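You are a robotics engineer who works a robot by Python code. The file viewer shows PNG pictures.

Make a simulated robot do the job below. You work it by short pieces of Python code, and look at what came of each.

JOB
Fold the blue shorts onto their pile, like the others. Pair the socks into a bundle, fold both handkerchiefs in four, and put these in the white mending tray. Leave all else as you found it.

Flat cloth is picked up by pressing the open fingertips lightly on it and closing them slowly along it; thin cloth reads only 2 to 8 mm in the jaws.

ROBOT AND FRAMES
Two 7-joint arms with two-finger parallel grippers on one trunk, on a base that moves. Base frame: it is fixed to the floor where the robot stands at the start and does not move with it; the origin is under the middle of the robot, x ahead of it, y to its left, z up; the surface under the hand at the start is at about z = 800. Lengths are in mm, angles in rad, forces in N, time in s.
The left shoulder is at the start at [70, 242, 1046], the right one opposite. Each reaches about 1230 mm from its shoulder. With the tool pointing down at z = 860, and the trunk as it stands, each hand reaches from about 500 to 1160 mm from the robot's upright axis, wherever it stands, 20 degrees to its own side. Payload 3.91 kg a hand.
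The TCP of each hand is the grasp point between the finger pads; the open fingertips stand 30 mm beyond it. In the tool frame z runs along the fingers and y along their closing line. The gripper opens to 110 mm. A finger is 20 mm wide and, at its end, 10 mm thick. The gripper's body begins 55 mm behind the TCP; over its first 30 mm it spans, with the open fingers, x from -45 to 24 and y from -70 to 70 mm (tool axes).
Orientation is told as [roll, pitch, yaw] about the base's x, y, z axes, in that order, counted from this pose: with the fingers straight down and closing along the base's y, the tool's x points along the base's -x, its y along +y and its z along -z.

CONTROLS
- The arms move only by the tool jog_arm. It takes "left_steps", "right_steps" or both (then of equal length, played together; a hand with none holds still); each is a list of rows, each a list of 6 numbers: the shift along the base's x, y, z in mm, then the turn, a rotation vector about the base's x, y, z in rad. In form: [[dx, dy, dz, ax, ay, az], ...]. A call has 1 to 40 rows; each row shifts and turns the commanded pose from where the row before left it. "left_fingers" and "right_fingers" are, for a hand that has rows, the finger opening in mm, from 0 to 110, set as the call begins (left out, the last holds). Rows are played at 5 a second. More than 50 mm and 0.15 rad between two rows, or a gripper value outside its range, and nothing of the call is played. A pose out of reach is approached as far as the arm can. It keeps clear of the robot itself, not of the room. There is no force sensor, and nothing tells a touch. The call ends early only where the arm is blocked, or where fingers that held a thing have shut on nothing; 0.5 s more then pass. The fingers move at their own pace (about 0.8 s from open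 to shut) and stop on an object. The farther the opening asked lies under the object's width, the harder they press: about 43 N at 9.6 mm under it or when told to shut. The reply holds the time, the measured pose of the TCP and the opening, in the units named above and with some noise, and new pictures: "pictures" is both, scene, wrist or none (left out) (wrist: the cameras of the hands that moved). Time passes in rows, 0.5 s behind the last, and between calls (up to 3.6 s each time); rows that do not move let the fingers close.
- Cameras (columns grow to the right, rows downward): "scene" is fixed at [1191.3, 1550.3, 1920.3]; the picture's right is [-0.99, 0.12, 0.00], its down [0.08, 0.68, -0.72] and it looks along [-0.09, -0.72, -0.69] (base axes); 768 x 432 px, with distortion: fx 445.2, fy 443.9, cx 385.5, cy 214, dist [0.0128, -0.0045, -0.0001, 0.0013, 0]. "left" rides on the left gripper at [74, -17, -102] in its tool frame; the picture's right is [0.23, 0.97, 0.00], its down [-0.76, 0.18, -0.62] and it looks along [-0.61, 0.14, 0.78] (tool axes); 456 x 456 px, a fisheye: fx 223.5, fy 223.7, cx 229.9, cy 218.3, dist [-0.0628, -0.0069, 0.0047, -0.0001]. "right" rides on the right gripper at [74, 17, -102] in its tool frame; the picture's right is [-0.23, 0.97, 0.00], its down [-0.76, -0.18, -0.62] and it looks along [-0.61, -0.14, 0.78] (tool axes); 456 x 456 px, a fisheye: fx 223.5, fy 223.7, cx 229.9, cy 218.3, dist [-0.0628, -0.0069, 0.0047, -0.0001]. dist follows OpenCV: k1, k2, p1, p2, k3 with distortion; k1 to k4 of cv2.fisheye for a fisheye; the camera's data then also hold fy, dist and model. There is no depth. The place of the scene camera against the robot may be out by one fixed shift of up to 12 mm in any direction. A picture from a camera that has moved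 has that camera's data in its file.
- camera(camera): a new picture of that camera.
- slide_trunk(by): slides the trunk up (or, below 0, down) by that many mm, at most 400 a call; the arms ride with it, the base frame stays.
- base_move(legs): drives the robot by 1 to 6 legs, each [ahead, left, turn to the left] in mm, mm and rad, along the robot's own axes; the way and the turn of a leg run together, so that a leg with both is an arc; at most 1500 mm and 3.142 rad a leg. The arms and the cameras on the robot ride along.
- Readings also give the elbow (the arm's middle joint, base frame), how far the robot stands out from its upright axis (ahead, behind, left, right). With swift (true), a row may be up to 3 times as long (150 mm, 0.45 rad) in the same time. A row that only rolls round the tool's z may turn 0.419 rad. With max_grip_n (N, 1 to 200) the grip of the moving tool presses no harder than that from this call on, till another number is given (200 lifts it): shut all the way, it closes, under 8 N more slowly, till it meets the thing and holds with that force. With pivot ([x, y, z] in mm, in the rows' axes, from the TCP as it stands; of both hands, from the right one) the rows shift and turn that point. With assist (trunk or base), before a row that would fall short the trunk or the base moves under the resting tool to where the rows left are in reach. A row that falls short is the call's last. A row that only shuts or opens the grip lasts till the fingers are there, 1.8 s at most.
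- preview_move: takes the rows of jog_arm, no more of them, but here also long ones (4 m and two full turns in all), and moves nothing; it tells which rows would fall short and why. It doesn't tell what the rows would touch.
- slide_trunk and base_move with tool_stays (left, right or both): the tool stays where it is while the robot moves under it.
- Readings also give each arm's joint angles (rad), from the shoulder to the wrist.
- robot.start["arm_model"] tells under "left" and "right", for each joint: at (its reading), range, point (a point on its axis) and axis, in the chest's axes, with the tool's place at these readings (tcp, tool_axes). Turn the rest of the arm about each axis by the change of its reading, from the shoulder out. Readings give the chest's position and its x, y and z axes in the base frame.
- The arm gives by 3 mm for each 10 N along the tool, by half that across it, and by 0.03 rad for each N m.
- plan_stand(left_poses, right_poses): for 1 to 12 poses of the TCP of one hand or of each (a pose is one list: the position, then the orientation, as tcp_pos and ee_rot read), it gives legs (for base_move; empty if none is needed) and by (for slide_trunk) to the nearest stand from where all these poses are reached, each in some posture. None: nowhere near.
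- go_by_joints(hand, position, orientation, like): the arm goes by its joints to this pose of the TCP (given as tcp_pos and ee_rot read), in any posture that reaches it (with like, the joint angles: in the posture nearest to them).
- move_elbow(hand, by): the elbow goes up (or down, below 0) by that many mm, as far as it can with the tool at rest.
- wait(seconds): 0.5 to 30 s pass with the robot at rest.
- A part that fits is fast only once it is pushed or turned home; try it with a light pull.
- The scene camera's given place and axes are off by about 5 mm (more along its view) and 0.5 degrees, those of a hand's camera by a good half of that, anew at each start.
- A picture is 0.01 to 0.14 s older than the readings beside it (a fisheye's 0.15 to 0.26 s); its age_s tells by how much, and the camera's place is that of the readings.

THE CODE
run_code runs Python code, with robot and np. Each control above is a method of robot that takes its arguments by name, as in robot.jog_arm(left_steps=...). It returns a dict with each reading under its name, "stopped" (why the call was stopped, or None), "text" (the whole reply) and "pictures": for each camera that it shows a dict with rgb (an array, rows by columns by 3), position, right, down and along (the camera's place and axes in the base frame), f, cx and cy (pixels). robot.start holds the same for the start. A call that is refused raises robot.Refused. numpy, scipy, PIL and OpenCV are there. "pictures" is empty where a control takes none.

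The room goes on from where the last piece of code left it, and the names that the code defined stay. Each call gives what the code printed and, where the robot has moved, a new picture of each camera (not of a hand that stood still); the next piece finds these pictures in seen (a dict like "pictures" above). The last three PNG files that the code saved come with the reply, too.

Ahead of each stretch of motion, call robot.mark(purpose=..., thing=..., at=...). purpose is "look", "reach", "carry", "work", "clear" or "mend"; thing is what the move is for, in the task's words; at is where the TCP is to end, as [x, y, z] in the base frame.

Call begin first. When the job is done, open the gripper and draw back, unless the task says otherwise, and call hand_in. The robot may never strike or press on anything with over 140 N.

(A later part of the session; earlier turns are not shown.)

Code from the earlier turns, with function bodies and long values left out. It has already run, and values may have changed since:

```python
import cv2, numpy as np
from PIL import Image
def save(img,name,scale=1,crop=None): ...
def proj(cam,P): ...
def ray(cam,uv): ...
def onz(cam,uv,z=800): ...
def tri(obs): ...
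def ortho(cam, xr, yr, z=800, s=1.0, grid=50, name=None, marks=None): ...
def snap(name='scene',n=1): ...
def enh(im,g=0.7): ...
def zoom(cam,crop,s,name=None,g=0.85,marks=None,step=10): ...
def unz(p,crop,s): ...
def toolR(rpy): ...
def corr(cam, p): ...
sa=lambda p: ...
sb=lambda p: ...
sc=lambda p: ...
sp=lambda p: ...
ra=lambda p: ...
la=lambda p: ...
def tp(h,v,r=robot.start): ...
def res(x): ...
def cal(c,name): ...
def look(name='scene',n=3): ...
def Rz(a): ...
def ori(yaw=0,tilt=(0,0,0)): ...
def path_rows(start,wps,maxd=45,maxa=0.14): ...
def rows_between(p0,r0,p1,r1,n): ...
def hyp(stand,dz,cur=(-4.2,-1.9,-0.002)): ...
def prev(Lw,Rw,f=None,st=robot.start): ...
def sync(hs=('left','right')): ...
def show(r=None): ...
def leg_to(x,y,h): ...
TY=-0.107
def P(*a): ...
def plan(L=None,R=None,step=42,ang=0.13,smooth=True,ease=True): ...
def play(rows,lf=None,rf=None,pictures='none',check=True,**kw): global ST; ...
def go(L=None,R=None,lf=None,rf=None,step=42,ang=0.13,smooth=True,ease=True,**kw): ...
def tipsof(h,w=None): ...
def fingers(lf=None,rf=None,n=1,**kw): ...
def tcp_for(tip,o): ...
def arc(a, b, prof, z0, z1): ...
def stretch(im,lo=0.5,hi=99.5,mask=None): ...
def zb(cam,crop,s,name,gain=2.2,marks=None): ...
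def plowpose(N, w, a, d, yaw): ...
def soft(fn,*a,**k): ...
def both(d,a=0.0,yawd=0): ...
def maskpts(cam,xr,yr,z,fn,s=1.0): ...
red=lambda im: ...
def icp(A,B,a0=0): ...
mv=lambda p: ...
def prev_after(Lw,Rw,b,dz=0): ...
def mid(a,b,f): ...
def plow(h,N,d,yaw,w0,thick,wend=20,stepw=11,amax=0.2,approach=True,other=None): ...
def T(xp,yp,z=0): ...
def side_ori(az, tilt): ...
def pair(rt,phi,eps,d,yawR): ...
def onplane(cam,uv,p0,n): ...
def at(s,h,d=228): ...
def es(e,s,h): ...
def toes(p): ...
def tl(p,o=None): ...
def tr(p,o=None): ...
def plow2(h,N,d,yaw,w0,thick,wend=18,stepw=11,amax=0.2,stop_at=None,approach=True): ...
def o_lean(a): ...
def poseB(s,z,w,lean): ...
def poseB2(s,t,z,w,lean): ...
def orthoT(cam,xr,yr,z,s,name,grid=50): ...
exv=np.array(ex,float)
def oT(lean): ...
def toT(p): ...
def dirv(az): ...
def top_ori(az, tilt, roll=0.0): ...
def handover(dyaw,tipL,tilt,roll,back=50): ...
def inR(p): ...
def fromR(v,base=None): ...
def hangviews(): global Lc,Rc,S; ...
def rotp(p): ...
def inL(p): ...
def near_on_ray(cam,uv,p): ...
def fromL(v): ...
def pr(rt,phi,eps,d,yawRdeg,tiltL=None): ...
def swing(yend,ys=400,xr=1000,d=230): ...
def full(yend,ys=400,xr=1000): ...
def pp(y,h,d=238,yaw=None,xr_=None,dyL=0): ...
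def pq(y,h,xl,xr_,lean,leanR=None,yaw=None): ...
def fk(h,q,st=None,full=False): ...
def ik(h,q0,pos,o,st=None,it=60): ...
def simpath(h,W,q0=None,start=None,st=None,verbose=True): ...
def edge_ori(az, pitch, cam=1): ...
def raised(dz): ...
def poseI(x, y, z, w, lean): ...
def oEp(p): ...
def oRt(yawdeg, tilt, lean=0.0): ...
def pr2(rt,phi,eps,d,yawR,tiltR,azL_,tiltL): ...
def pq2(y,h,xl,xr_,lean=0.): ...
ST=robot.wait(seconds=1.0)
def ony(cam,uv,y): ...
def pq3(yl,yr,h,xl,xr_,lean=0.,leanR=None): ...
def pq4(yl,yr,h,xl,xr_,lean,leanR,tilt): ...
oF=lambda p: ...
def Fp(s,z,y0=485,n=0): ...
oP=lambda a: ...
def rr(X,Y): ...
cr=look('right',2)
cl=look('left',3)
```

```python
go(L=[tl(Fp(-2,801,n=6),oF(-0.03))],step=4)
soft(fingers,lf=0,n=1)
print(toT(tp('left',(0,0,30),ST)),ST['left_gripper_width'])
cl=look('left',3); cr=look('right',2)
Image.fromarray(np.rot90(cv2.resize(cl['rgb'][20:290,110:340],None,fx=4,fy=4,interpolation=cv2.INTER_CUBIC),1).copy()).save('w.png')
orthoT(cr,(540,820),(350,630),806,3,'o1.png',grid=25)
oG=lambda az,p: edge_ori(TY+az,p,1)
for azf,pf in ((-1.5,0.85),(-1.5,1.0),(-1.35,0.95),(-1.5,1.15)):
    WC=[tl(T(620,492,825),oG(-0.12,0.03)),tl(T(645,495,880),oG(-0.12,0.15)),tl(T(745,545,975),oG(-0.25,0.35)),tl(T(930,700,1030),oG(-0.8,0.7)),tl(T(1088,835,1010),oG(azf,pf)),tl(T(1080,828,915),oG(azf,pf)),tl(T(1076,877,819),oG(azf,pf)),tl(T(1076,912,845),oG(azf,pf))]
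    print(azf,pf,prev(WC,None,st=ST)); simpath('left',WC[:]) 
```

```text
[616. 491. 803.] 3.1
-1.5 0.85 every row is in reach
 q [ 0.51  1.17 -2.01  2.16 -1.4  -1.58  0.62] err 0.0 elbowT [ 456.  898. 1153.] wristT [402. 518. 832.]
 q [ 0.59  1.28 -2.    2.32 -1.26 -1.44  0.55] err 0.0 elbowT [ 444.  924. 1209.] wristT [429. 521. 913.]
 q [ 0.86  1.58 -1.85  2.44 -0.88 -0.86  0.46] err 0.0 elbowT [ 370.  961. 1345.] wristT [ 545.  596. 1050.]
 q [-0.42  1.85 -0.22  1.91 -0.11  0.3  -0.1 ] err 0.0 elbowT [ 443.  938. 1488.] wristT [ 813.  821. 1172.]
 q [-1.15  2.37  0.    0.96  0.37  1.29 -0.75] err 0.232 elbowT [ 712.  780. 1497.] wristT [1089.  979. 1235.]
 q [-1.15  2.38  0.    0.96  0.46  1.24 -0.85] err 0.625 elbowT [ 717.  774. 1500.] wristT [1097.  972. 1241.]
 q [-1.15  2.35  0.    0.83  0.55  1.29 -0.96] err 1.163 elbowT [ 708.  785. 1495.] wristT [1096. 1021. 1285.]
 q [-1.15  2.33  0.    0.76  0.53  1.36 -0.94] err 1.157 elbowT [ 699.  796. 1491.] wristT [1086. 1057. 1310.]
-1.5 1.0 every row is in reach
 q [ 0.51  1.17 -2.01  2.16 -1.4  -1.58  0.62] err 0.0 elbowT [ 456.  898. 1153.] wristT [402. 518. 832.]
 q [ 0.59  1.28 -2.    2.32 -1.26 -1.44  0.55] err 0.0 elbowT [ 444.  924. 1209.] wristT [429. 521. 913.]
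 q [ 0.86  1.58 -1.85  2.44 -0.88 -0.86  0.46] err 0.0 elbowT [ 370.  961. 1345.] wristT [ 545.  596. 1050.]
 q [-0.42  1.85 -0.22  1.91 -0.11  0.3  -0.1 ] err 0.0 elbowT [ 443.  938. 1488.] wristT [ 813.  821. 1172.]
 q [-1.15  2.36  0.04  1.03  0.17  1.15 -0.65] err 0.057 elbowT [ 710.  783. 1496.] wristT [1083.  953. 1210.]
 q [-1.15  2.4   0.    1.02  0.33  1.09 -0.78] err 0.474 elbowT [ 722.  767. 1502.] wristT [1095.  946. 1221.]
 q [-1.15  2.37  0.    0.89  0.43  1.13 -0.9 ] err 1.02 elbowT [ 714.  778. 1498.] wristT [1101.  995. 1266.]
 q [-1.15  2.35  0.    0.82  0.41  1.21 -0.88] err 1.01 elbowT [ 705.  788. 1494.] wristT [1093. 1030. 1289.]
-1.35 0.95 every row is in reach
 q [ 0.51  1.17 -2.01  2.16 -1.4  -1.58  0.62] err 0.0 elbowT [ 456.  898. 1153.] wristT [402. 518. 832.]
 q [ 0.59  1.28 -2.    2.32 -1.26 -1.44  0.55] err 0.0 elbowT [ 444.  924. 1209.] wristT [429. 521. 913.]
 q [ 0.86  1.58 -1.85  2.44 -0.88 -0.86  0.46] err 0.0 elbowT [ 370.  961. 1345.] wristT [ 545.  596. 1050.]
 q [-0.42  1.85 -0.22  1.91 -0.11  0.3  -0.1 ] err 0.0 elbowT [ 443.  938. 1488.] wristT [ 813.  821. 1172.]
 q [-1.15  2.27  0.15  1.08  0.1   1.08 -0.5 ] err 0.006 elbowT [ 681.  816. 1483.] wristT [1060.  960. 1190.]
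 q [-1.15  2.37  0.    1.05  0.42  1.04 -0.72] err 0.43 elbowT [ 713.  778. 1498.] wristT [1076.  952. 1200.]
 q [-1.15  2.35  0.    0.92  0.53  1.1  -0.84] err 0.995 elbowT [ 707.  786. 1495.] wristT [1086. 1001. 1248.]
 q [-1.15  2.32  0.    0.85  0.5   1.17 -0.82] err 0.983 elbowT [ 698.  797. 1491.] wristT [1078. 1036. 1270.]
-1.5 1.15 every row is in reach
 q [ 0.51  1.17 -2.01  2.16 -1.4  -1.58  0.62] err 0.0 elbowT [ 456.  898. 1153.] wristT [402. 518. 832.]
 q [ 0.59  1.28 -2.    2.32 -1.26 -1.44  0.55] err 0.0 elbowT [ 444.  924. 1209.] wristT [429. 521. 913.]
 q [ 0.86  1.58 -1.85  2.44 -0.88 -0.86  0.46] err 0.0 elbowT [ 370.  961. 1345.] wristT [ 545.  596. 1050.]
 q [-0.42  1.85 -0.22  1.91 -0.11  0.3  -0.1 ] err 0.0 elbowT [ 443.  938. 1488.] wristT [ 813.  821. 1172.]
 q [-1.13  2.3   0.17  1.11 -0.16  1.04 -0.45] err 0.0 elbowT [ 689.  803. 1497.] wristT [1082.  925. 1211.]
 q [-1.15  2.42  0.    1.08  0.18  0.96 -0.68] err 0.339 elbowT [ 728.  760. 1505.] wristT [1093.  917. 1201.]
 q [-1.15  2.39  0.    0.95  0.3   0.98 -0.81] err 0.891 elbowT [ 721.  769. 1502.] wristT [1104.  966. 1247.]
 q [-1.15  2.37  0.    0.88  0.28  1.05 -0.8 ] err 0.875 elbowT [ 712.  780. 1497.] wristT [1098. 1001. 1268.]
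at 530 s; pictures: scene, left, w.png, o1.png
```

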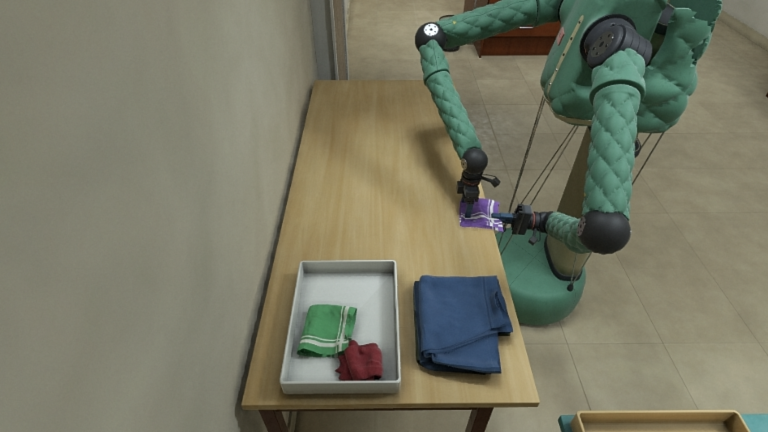

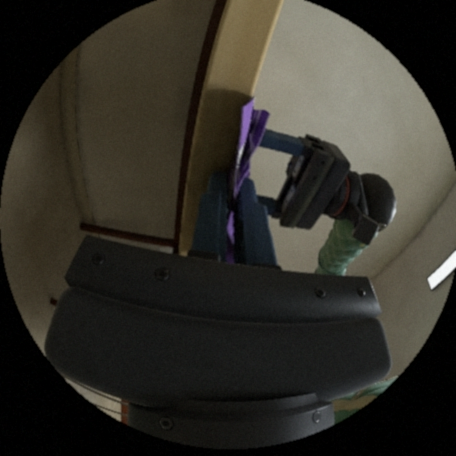

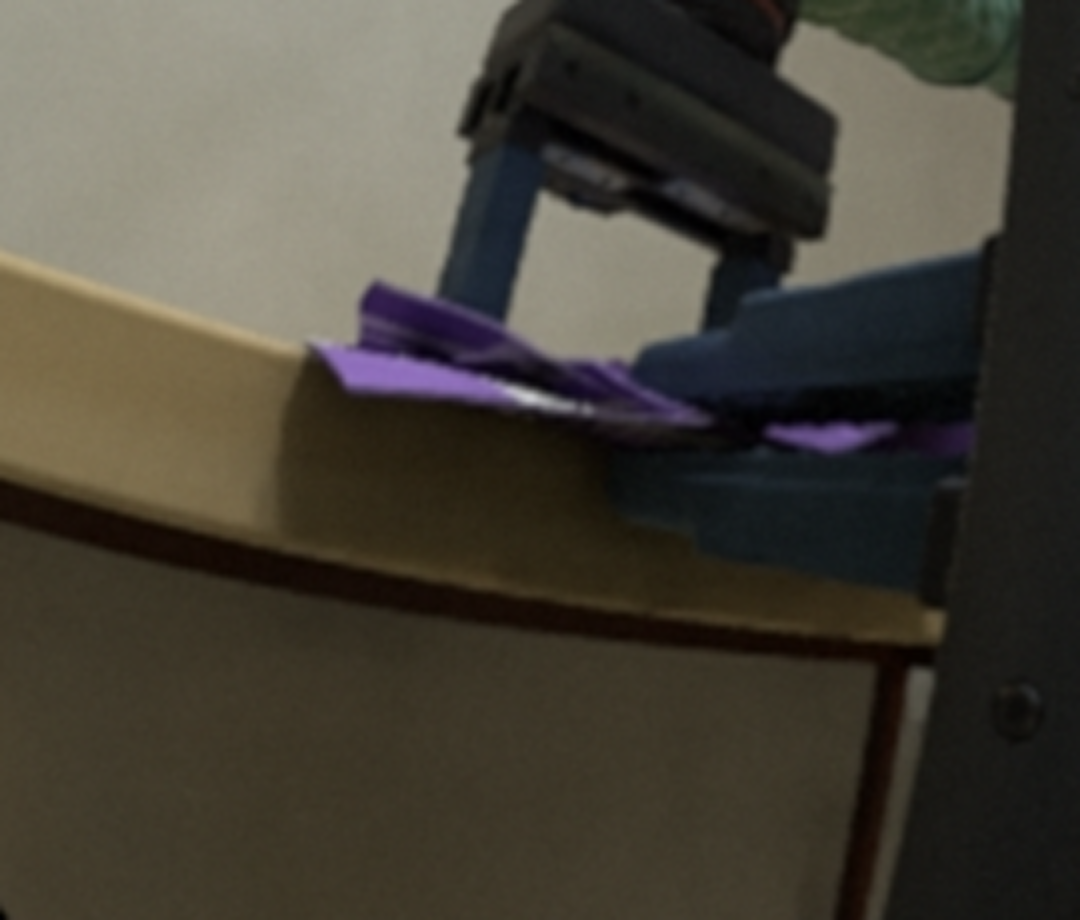

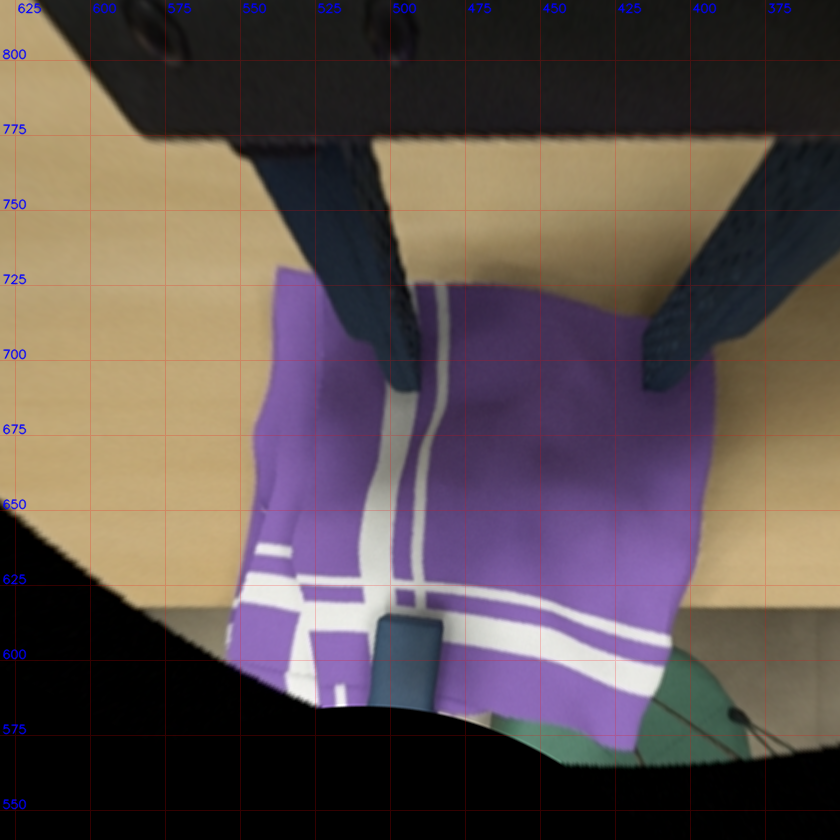

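```python
robot.mark(purpose='clear',thing='purple handkerchief',at=T(760,300,930).tolist())
go(R=[tr(T(705,450,845),oP(1.57)),tr(T(735,385,885),oP(1.57)),tr(T(760,290,915),oP(1.57))])
AF=-np.pi/2;PF=1.0
robot.mark(purpose='carry',thing='purple handkerchief',at=tl(T(1090,838,1000),oG(AF,PF))[0].tolist())
WC=[tl(T(619,491,825),oG(-0.12,0.03)),tl(T(648,492,882),oG(-0.12,0.15)),tl(T(745,545,970),oG(-0.25,0.35)),tl(T(930,700,1025),oG(-0.85,0.7)),tl(T(1090,838,1010),oG(AF,PF))]
WRr=[tr(T(758,270,922),oP(1.57)),tr(T(750,225,938),oP(1.57)),tr(T(735,140,962),oP(1.57)),tr(T(720,50,980),oP(1.57)),tr(T(715,10,985),oP(1.57))]
rows=plan(WC,WRr,step=36,ang=0.11); print(len(rows['left']))
play(rows)
show(); print(toT(tp('left',(0,0,30),ST)))
cs=look('scene',3); cl=look('left',3)
zoom(cs,(260,160,460,400),4.5,'z3.png');
Image.fromarray(cv2.resize(cl['rgb'],None,fx=2.2,fy=2.2,interpolation=cv2.INTER_CUBIC)).save('w.png')
```

```text
23
left [1176.0, 732.7, 1036.3] [0.572, -0.002, 3.035] w 3.1 cmd [1175.   732.9 1035.2] q [ 0.83  1.02 -0.6   1.02 -1.47  1.69 -0.09] elb [678.0, 784.0, 1195.0]
right [711.0, -66.4, 1016.3] [-0.002, -0.002, -0.105] w 73.8 cmd [ 712.   -66.4 1015. ] q [ 1.76  0.76 -2.21  2.41 -1.88  1.13 -1.52] elb [637.0, -512.0, 1432.0]
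t 538.8 base [260.8, 152.4, -0.166] chest [271.9, 152.2, 1375.1]
[1091.  838. 1011.]
at 539 s; pictures: scene, right, left, z3.png, w.png
```

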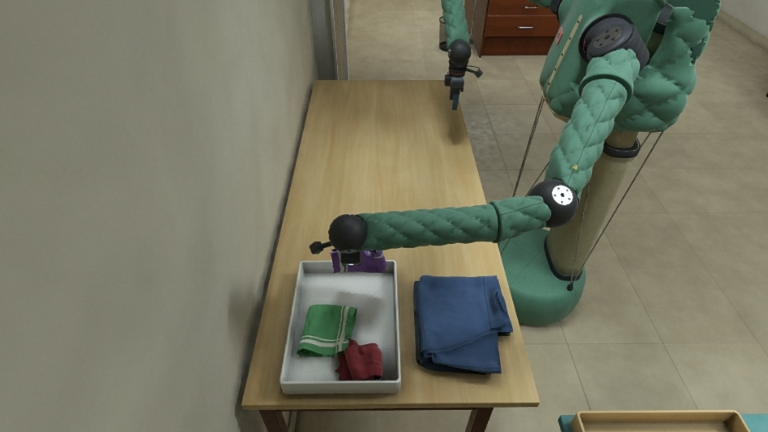

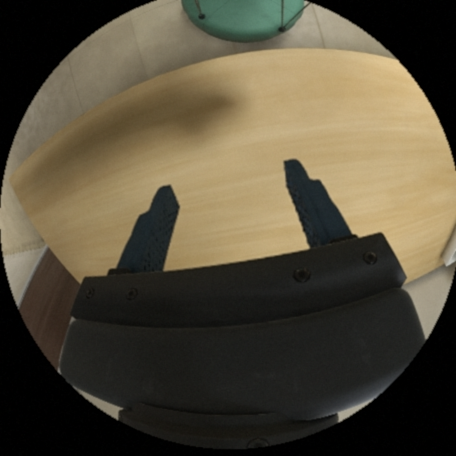

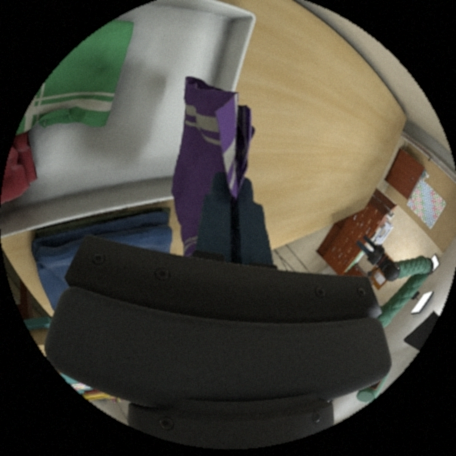

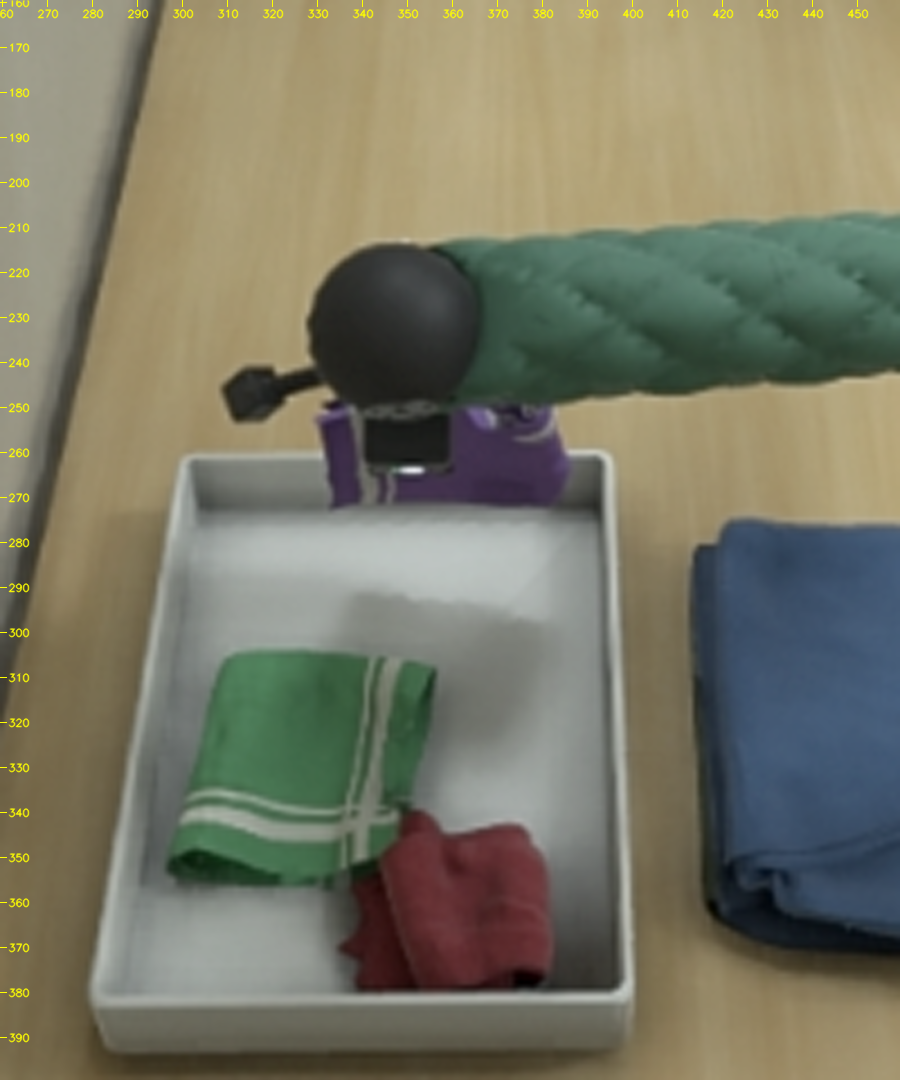

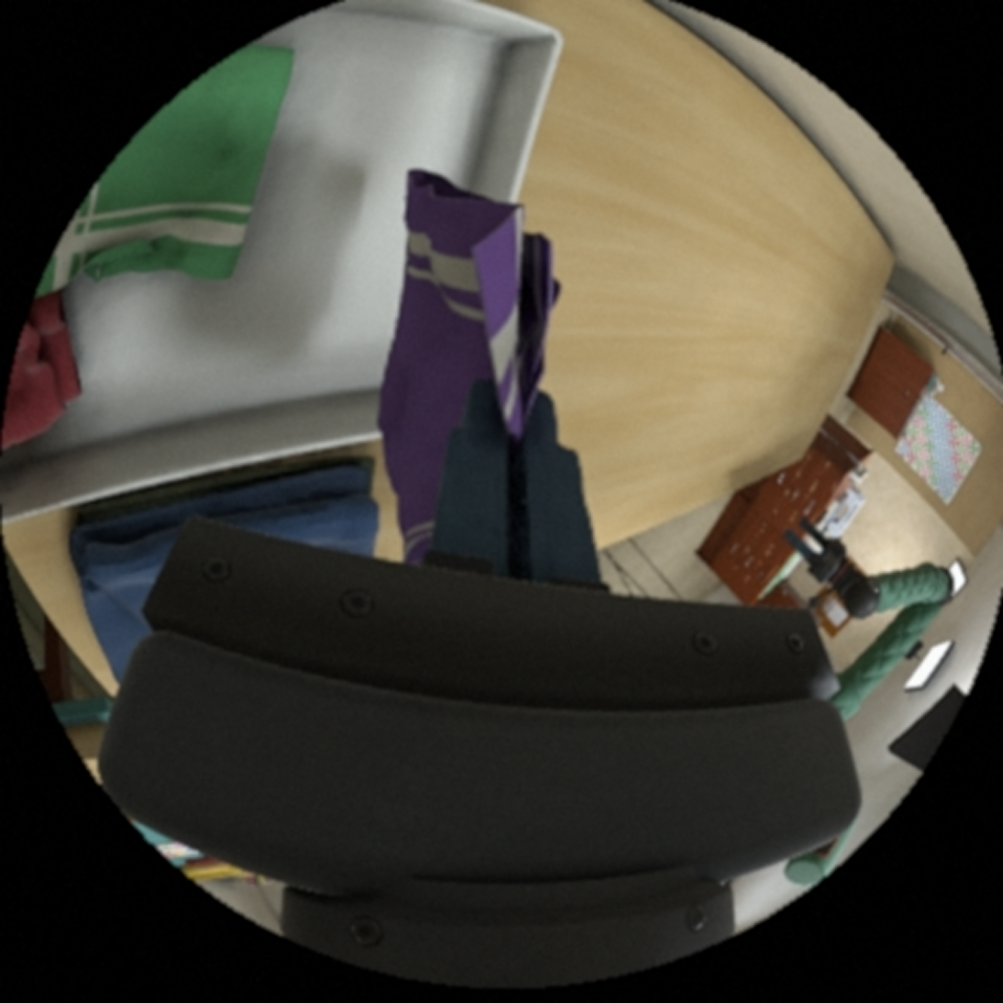

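```python
p,e=tri([(cl,(186.4,78.2)),(cs,(332.8,272))]); print(toT(p),e)
for uv in [(378,272),(386,265)]:
    d=ray(cs,uv)[0];o=np.array(cs['position'])
    print([toT(o+d*((z-o[2])/d[2])) for z in (900,910,920,930)])
for uv in [(174,190),(180,175),(183,240)]:
    d=ray(cl,uv)[0];o=np.array(cl['position'])
    print([toT(o+d*((x-o@exv)/(d@exv))) for x in (1000,1020)])
orthoT(cl,(950,1290),(720,1100),806,2.4,'o1.png',grid=25)
orthoT(cl,(950,1290),(720,1100),860,2.4,'o2.png',grid=25)
```

```text
[1154.  849.  928.] [array([-0.7, -1.8]), array([ 0.6, -0.3])]
[array([1026.,  829.,  900.]), array([1026.,  837.,  910.]), array([1026.,  845.,  920.]), array([1026.,  853.,  930.])]
[array([1002.,  803.,  900.]), array([1003.,  811.,  910.]), array([1003.,  819.,  920.]), array([1003.,  828.,  930.])]
[array([1000.,  820.,  879.]), array([1020.,  833.,  907.])]
[array([1000.,  797.,  843.]), array([1020.,  812.,  875.])]
[array([1000.,  845.,  968.]), array([1020.,  855.,  986.])]
at 539 s; pictures: o1.png, o2.png
```

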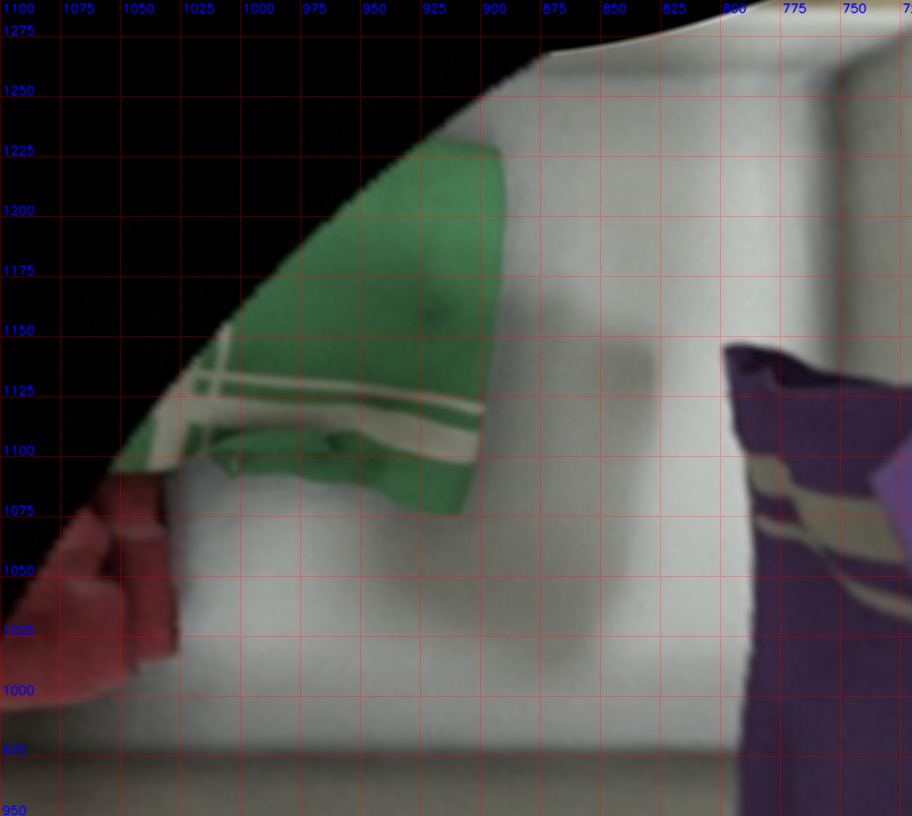

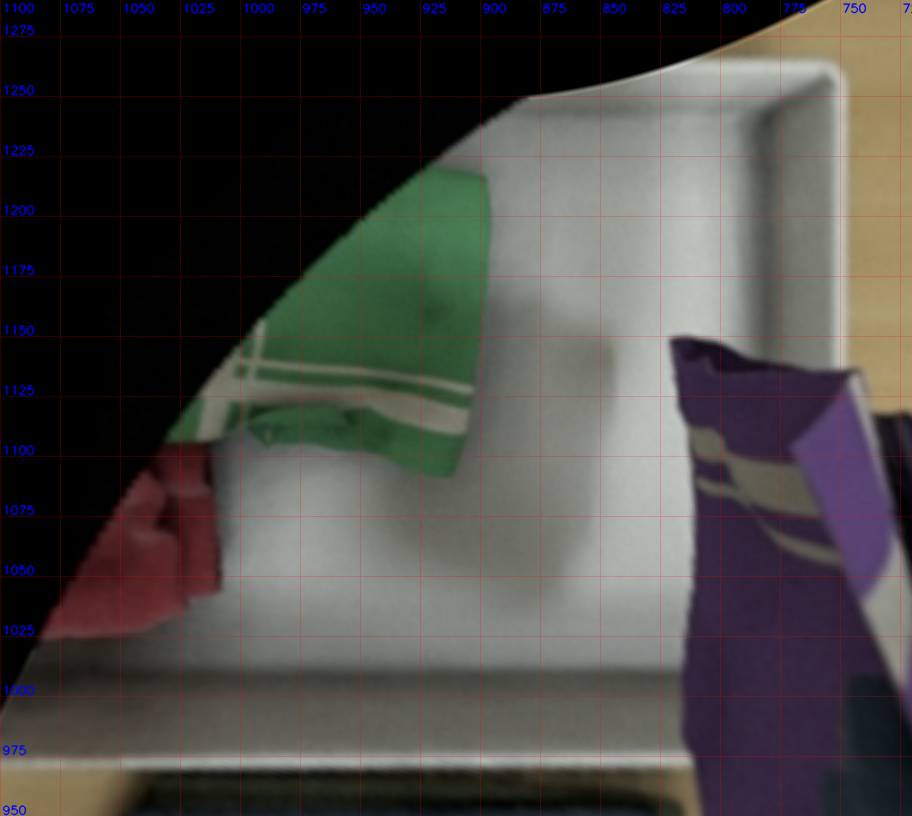

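```python
robot.mark(purpose='carry',thing='purple handkerchief',at=tl(T(1076,874,819),oG(AF,0.9))[0].tolist())
W=[tl(T(1085,812,965),oG(AF,0.95)),tl(T(1079,797,918),oG(AF,0.88)),tl(T(1078,806,903),oG(AF,0.86)),tl(T(1077,830,893),oG(AF,0.86))]
print(prev(W+[tl(T(1076,880,819),oG(AF,0.92)),tl(T(1076,915,845),oG(AF,0.95))],None,st=ST))
go(L=W,step=18)
show(); print(toT(tp('left',(0,0,30),ST)))
cs=look('scene',3); cl=look('left',3)
zoom(cs,(260,200,460,400),4.5,'z3.png');
Image.fromarray(cv2.resize(cl['rgb'],None,fx=2.2,fy=2.2,interpolation=cv2.INTER_CUBIC)).save('w.png')
orthoT(cl,(950,1290),(720,1100),808,2.4,'o1.png',grid=25)
```

```text
every row is in reach
left [1161.9, 730.5, 917.8] [0.714, -0.002, 3.033] w 3.1 cmd [1161.6  729.7  915.7] q [ 0.74  0.94 -0.59  0.85 -1.38  1.63 -0.26] elb [681.0, 757.0, 1148.0]
right [711.4, -66.1, 1016.2] [-0.002, -0.002, -0.105] w 73.8 cmd [ 712.   -66.4 1015. ] q [ 1.76  0.76 -2.21  2.41 -1.88  1.13 -1.52] elb [637.0, -512.0, 1432.0]
t 542.6 base [260.7, 152.4, -0.164] chest [271.4, 152.2, 1375.1]
[1077.  831.  895.]
at 543 s; pictures: scene, left, z3.png, w.png, o1.png
```

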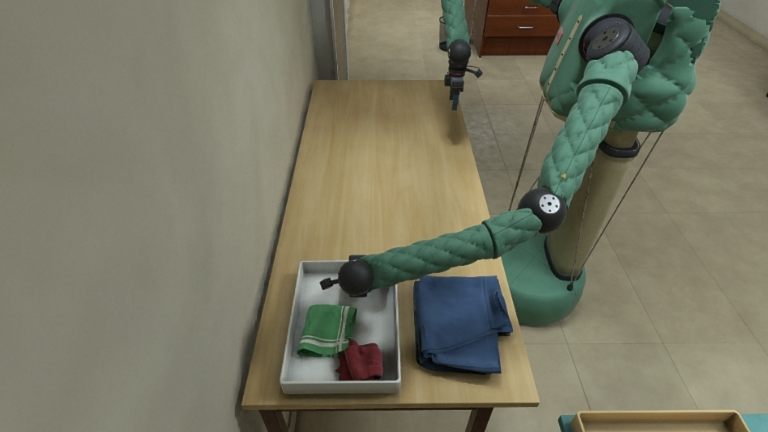

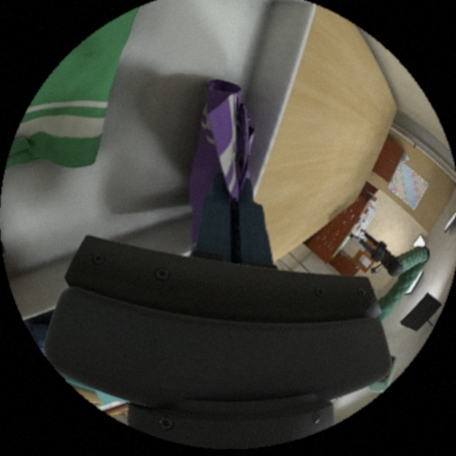

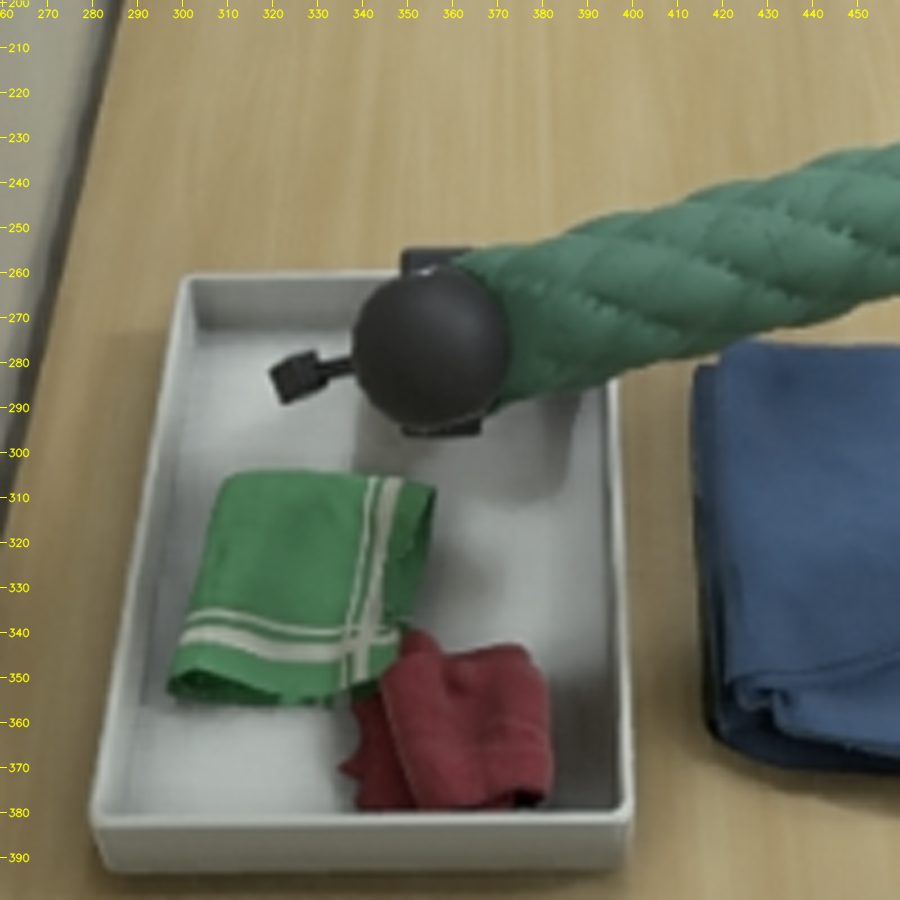

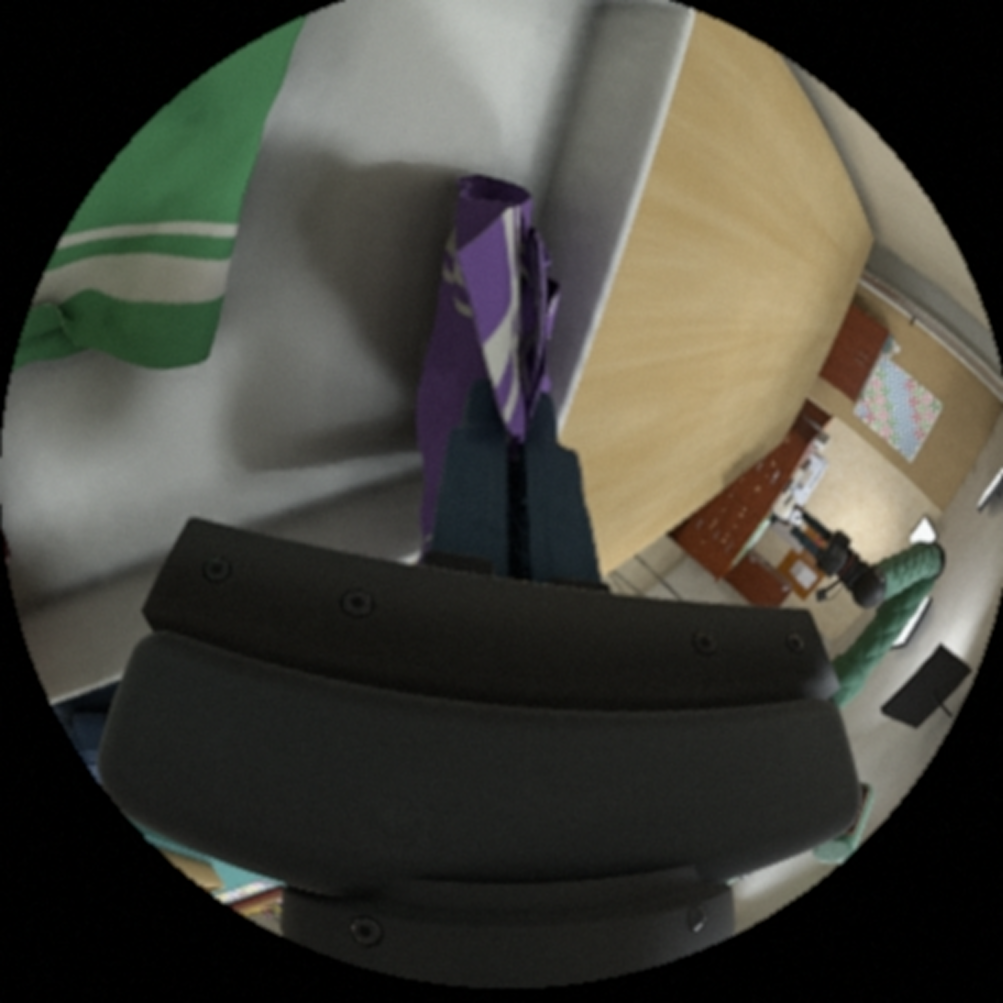

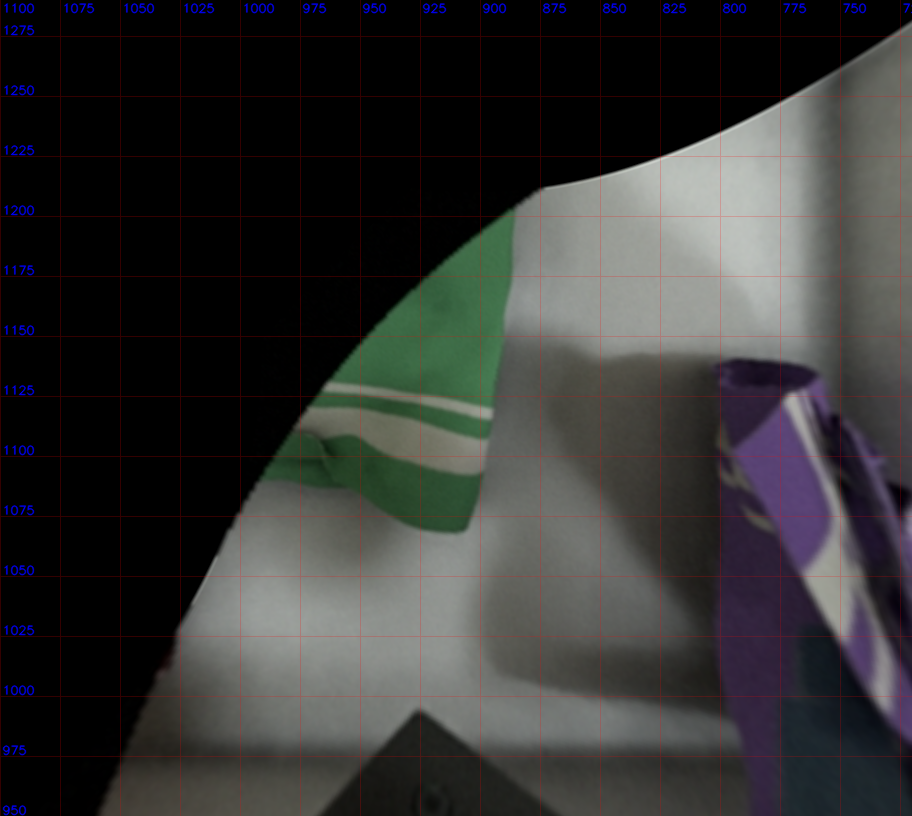

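```python
W=[tl(T(1076,857,876),oG(AF,0.86)),tl(T(1075,876,850),oG(AF,0.88)),tl(T(1074,878,829),oG(AF,0.9)),tl(T(1073,870,819),oG(AF,0.92))]
go(L=W,step=15)
show(); print(toT(tp('left',(0,0,30),ST)))
cs=look('scene',3); cl=look('left',3)
zoom(cs,(260,200,460,400),4.5,'z3.png');
Image.fromarray(cv2.resize(cl['rgb'],None,fx=2.2,fy=2.2,interpolation=cv2.INTER_CUBIC)).save('w.png')
orthoT(cl,(950,1250),(720,1050),810,2.8,'o1.png',grid=25)
```

```text
left [1161.3, 769.7, 844.7] [0.66, -0.003, 3.033] w 3.1 cmd [1161.7  768.5  842.9] q [ 0.79  0.87 -0.65  0.6  -1.46  1.6  -0.44] elb [710.0, 725.0, 1139.0]
right [711.1, -66.1, 1016.4] [-0.002, -0.004, -0.105] w 73.8 cmd [ 712.   -66.4 1015. ] q [ 1.76  0.76 -2.21  2.41 -1.88  1.13 -1.52] elb [637.0, -512.0, 1432.0]
t 544.6 base [260.7, 152.4, -0.164] chest [271.4, 152.1, 1375.1]
[1072.  871.  821.]
at 545 s; pictures: scene, left, z3.png, w.png, o1.png
```

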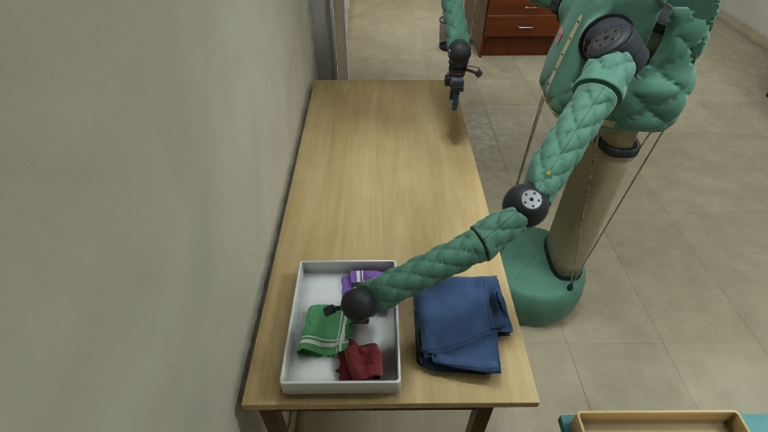

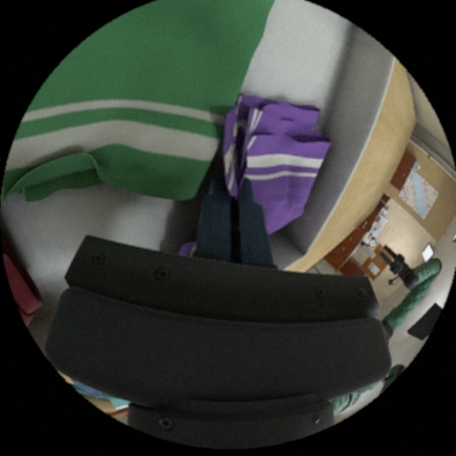

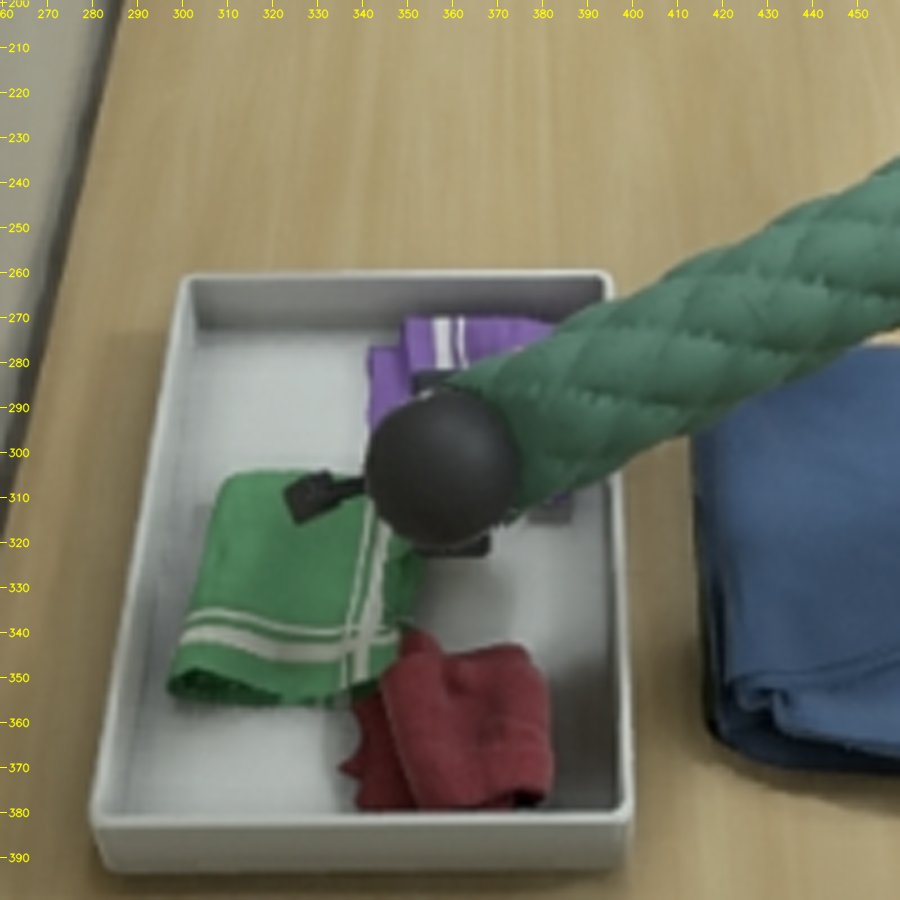

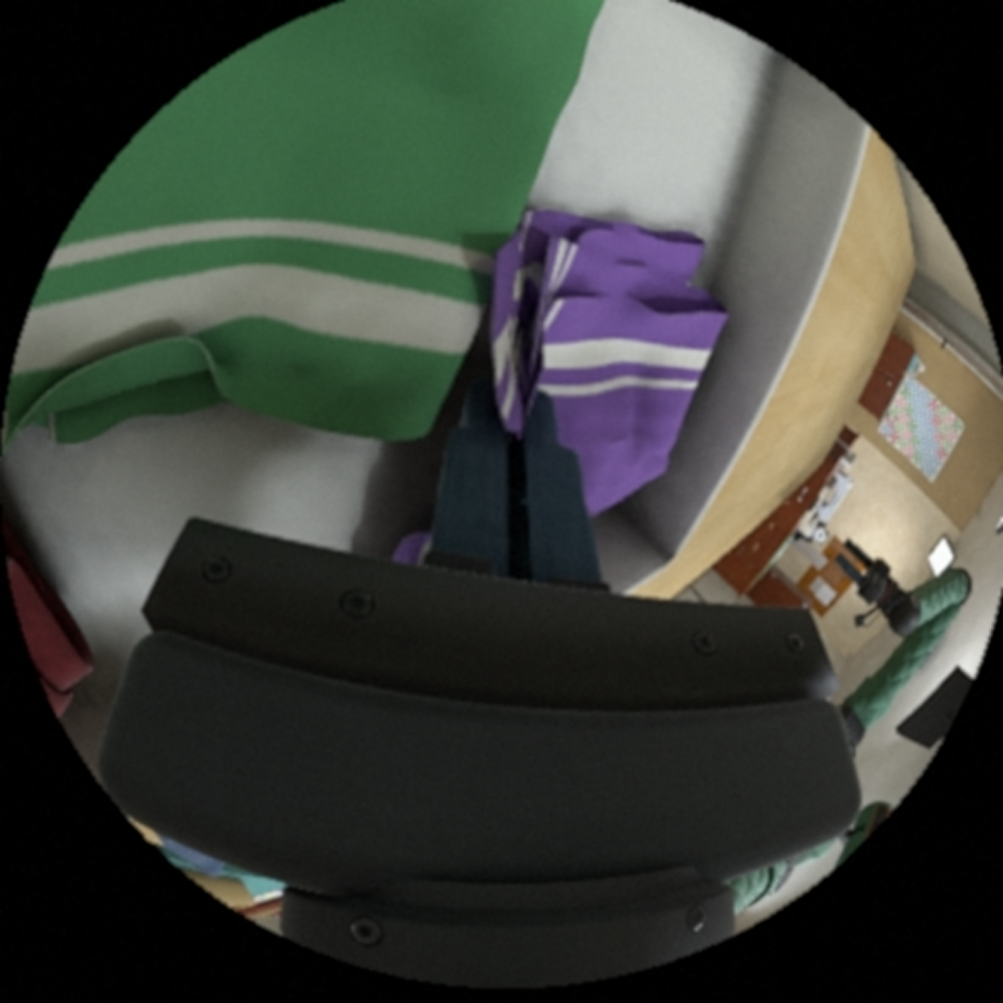

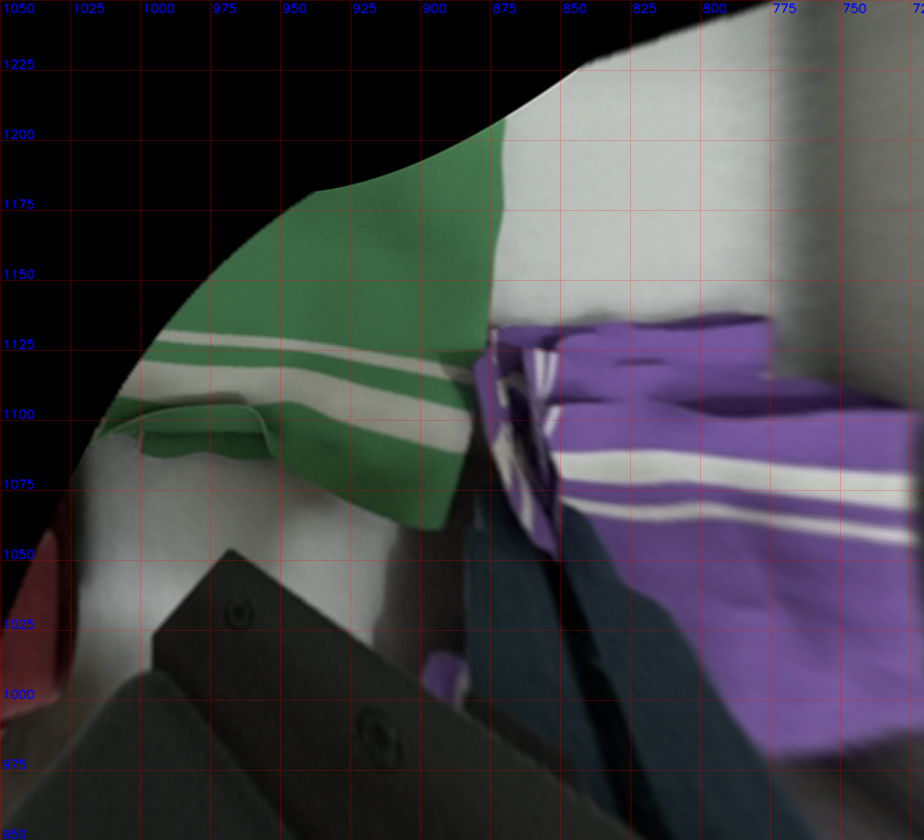

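```python
go(L=[tl(T(1072,858,818),oG(AF,0.88))],step=6)
robot.mark(purpose='clear',thing='purple handkerchief',at=tl(T(1068,905,900),oG(AF,0.95))[0].tolist())
go(L=[tl(T(1072,864,824),oG(AF,0.88))],lf=22,step=4)
go(L=[tl(T(1071,884,831),oG(AF,0.88)),tl(T(1070,904,848),oG(AF,0.9)),tl(T(1068,908,900),oG(AF,0.95))],step=14)
show(); print(toT(tp('left',(0,0,30),ST)))
cs=look('scene',3); cl=look('left',3)
zoom(cs,(260,200,460,400),4.5,'z3.png');
Image.fromarray(cv2.resize(cl['rgb'],None,fx=2.2,fy=2.2,interpolation=cv2.INTER_CUBIC)).save('w.png')
orthoT(cl,(950,1250),(720,1050),812,2.8,'o1.png',grid=25)
```

```text
left [1161.2, 806.7, 926.6] [0.627, -0.002, 3.03] w 22.1 cmd [1160.7  806.1  924.4] q [ 0.83  0.96 -0.66  0.7  -1.45  1.66 -0.38] elb [696.0, 760.0, 1176.0]
right [711.4, -66.2, 1016.2] [-0.002, -0.002, -0.105] w 73.8 cmd [ 712.   -66.4 1015. ] q [ 1.76  0.76 -2.21  2.41 -1.88  1.13 -1.52] elb [637.0, -512.0, 1432.0]
t 548.8 base [260.7, 152.4, -0.164] chest [271.3, 152.5, 1375.1]
[1068.  908.  902.]
at 549 s; pictures: scene, left, z3.png, w.png, o1.png
```

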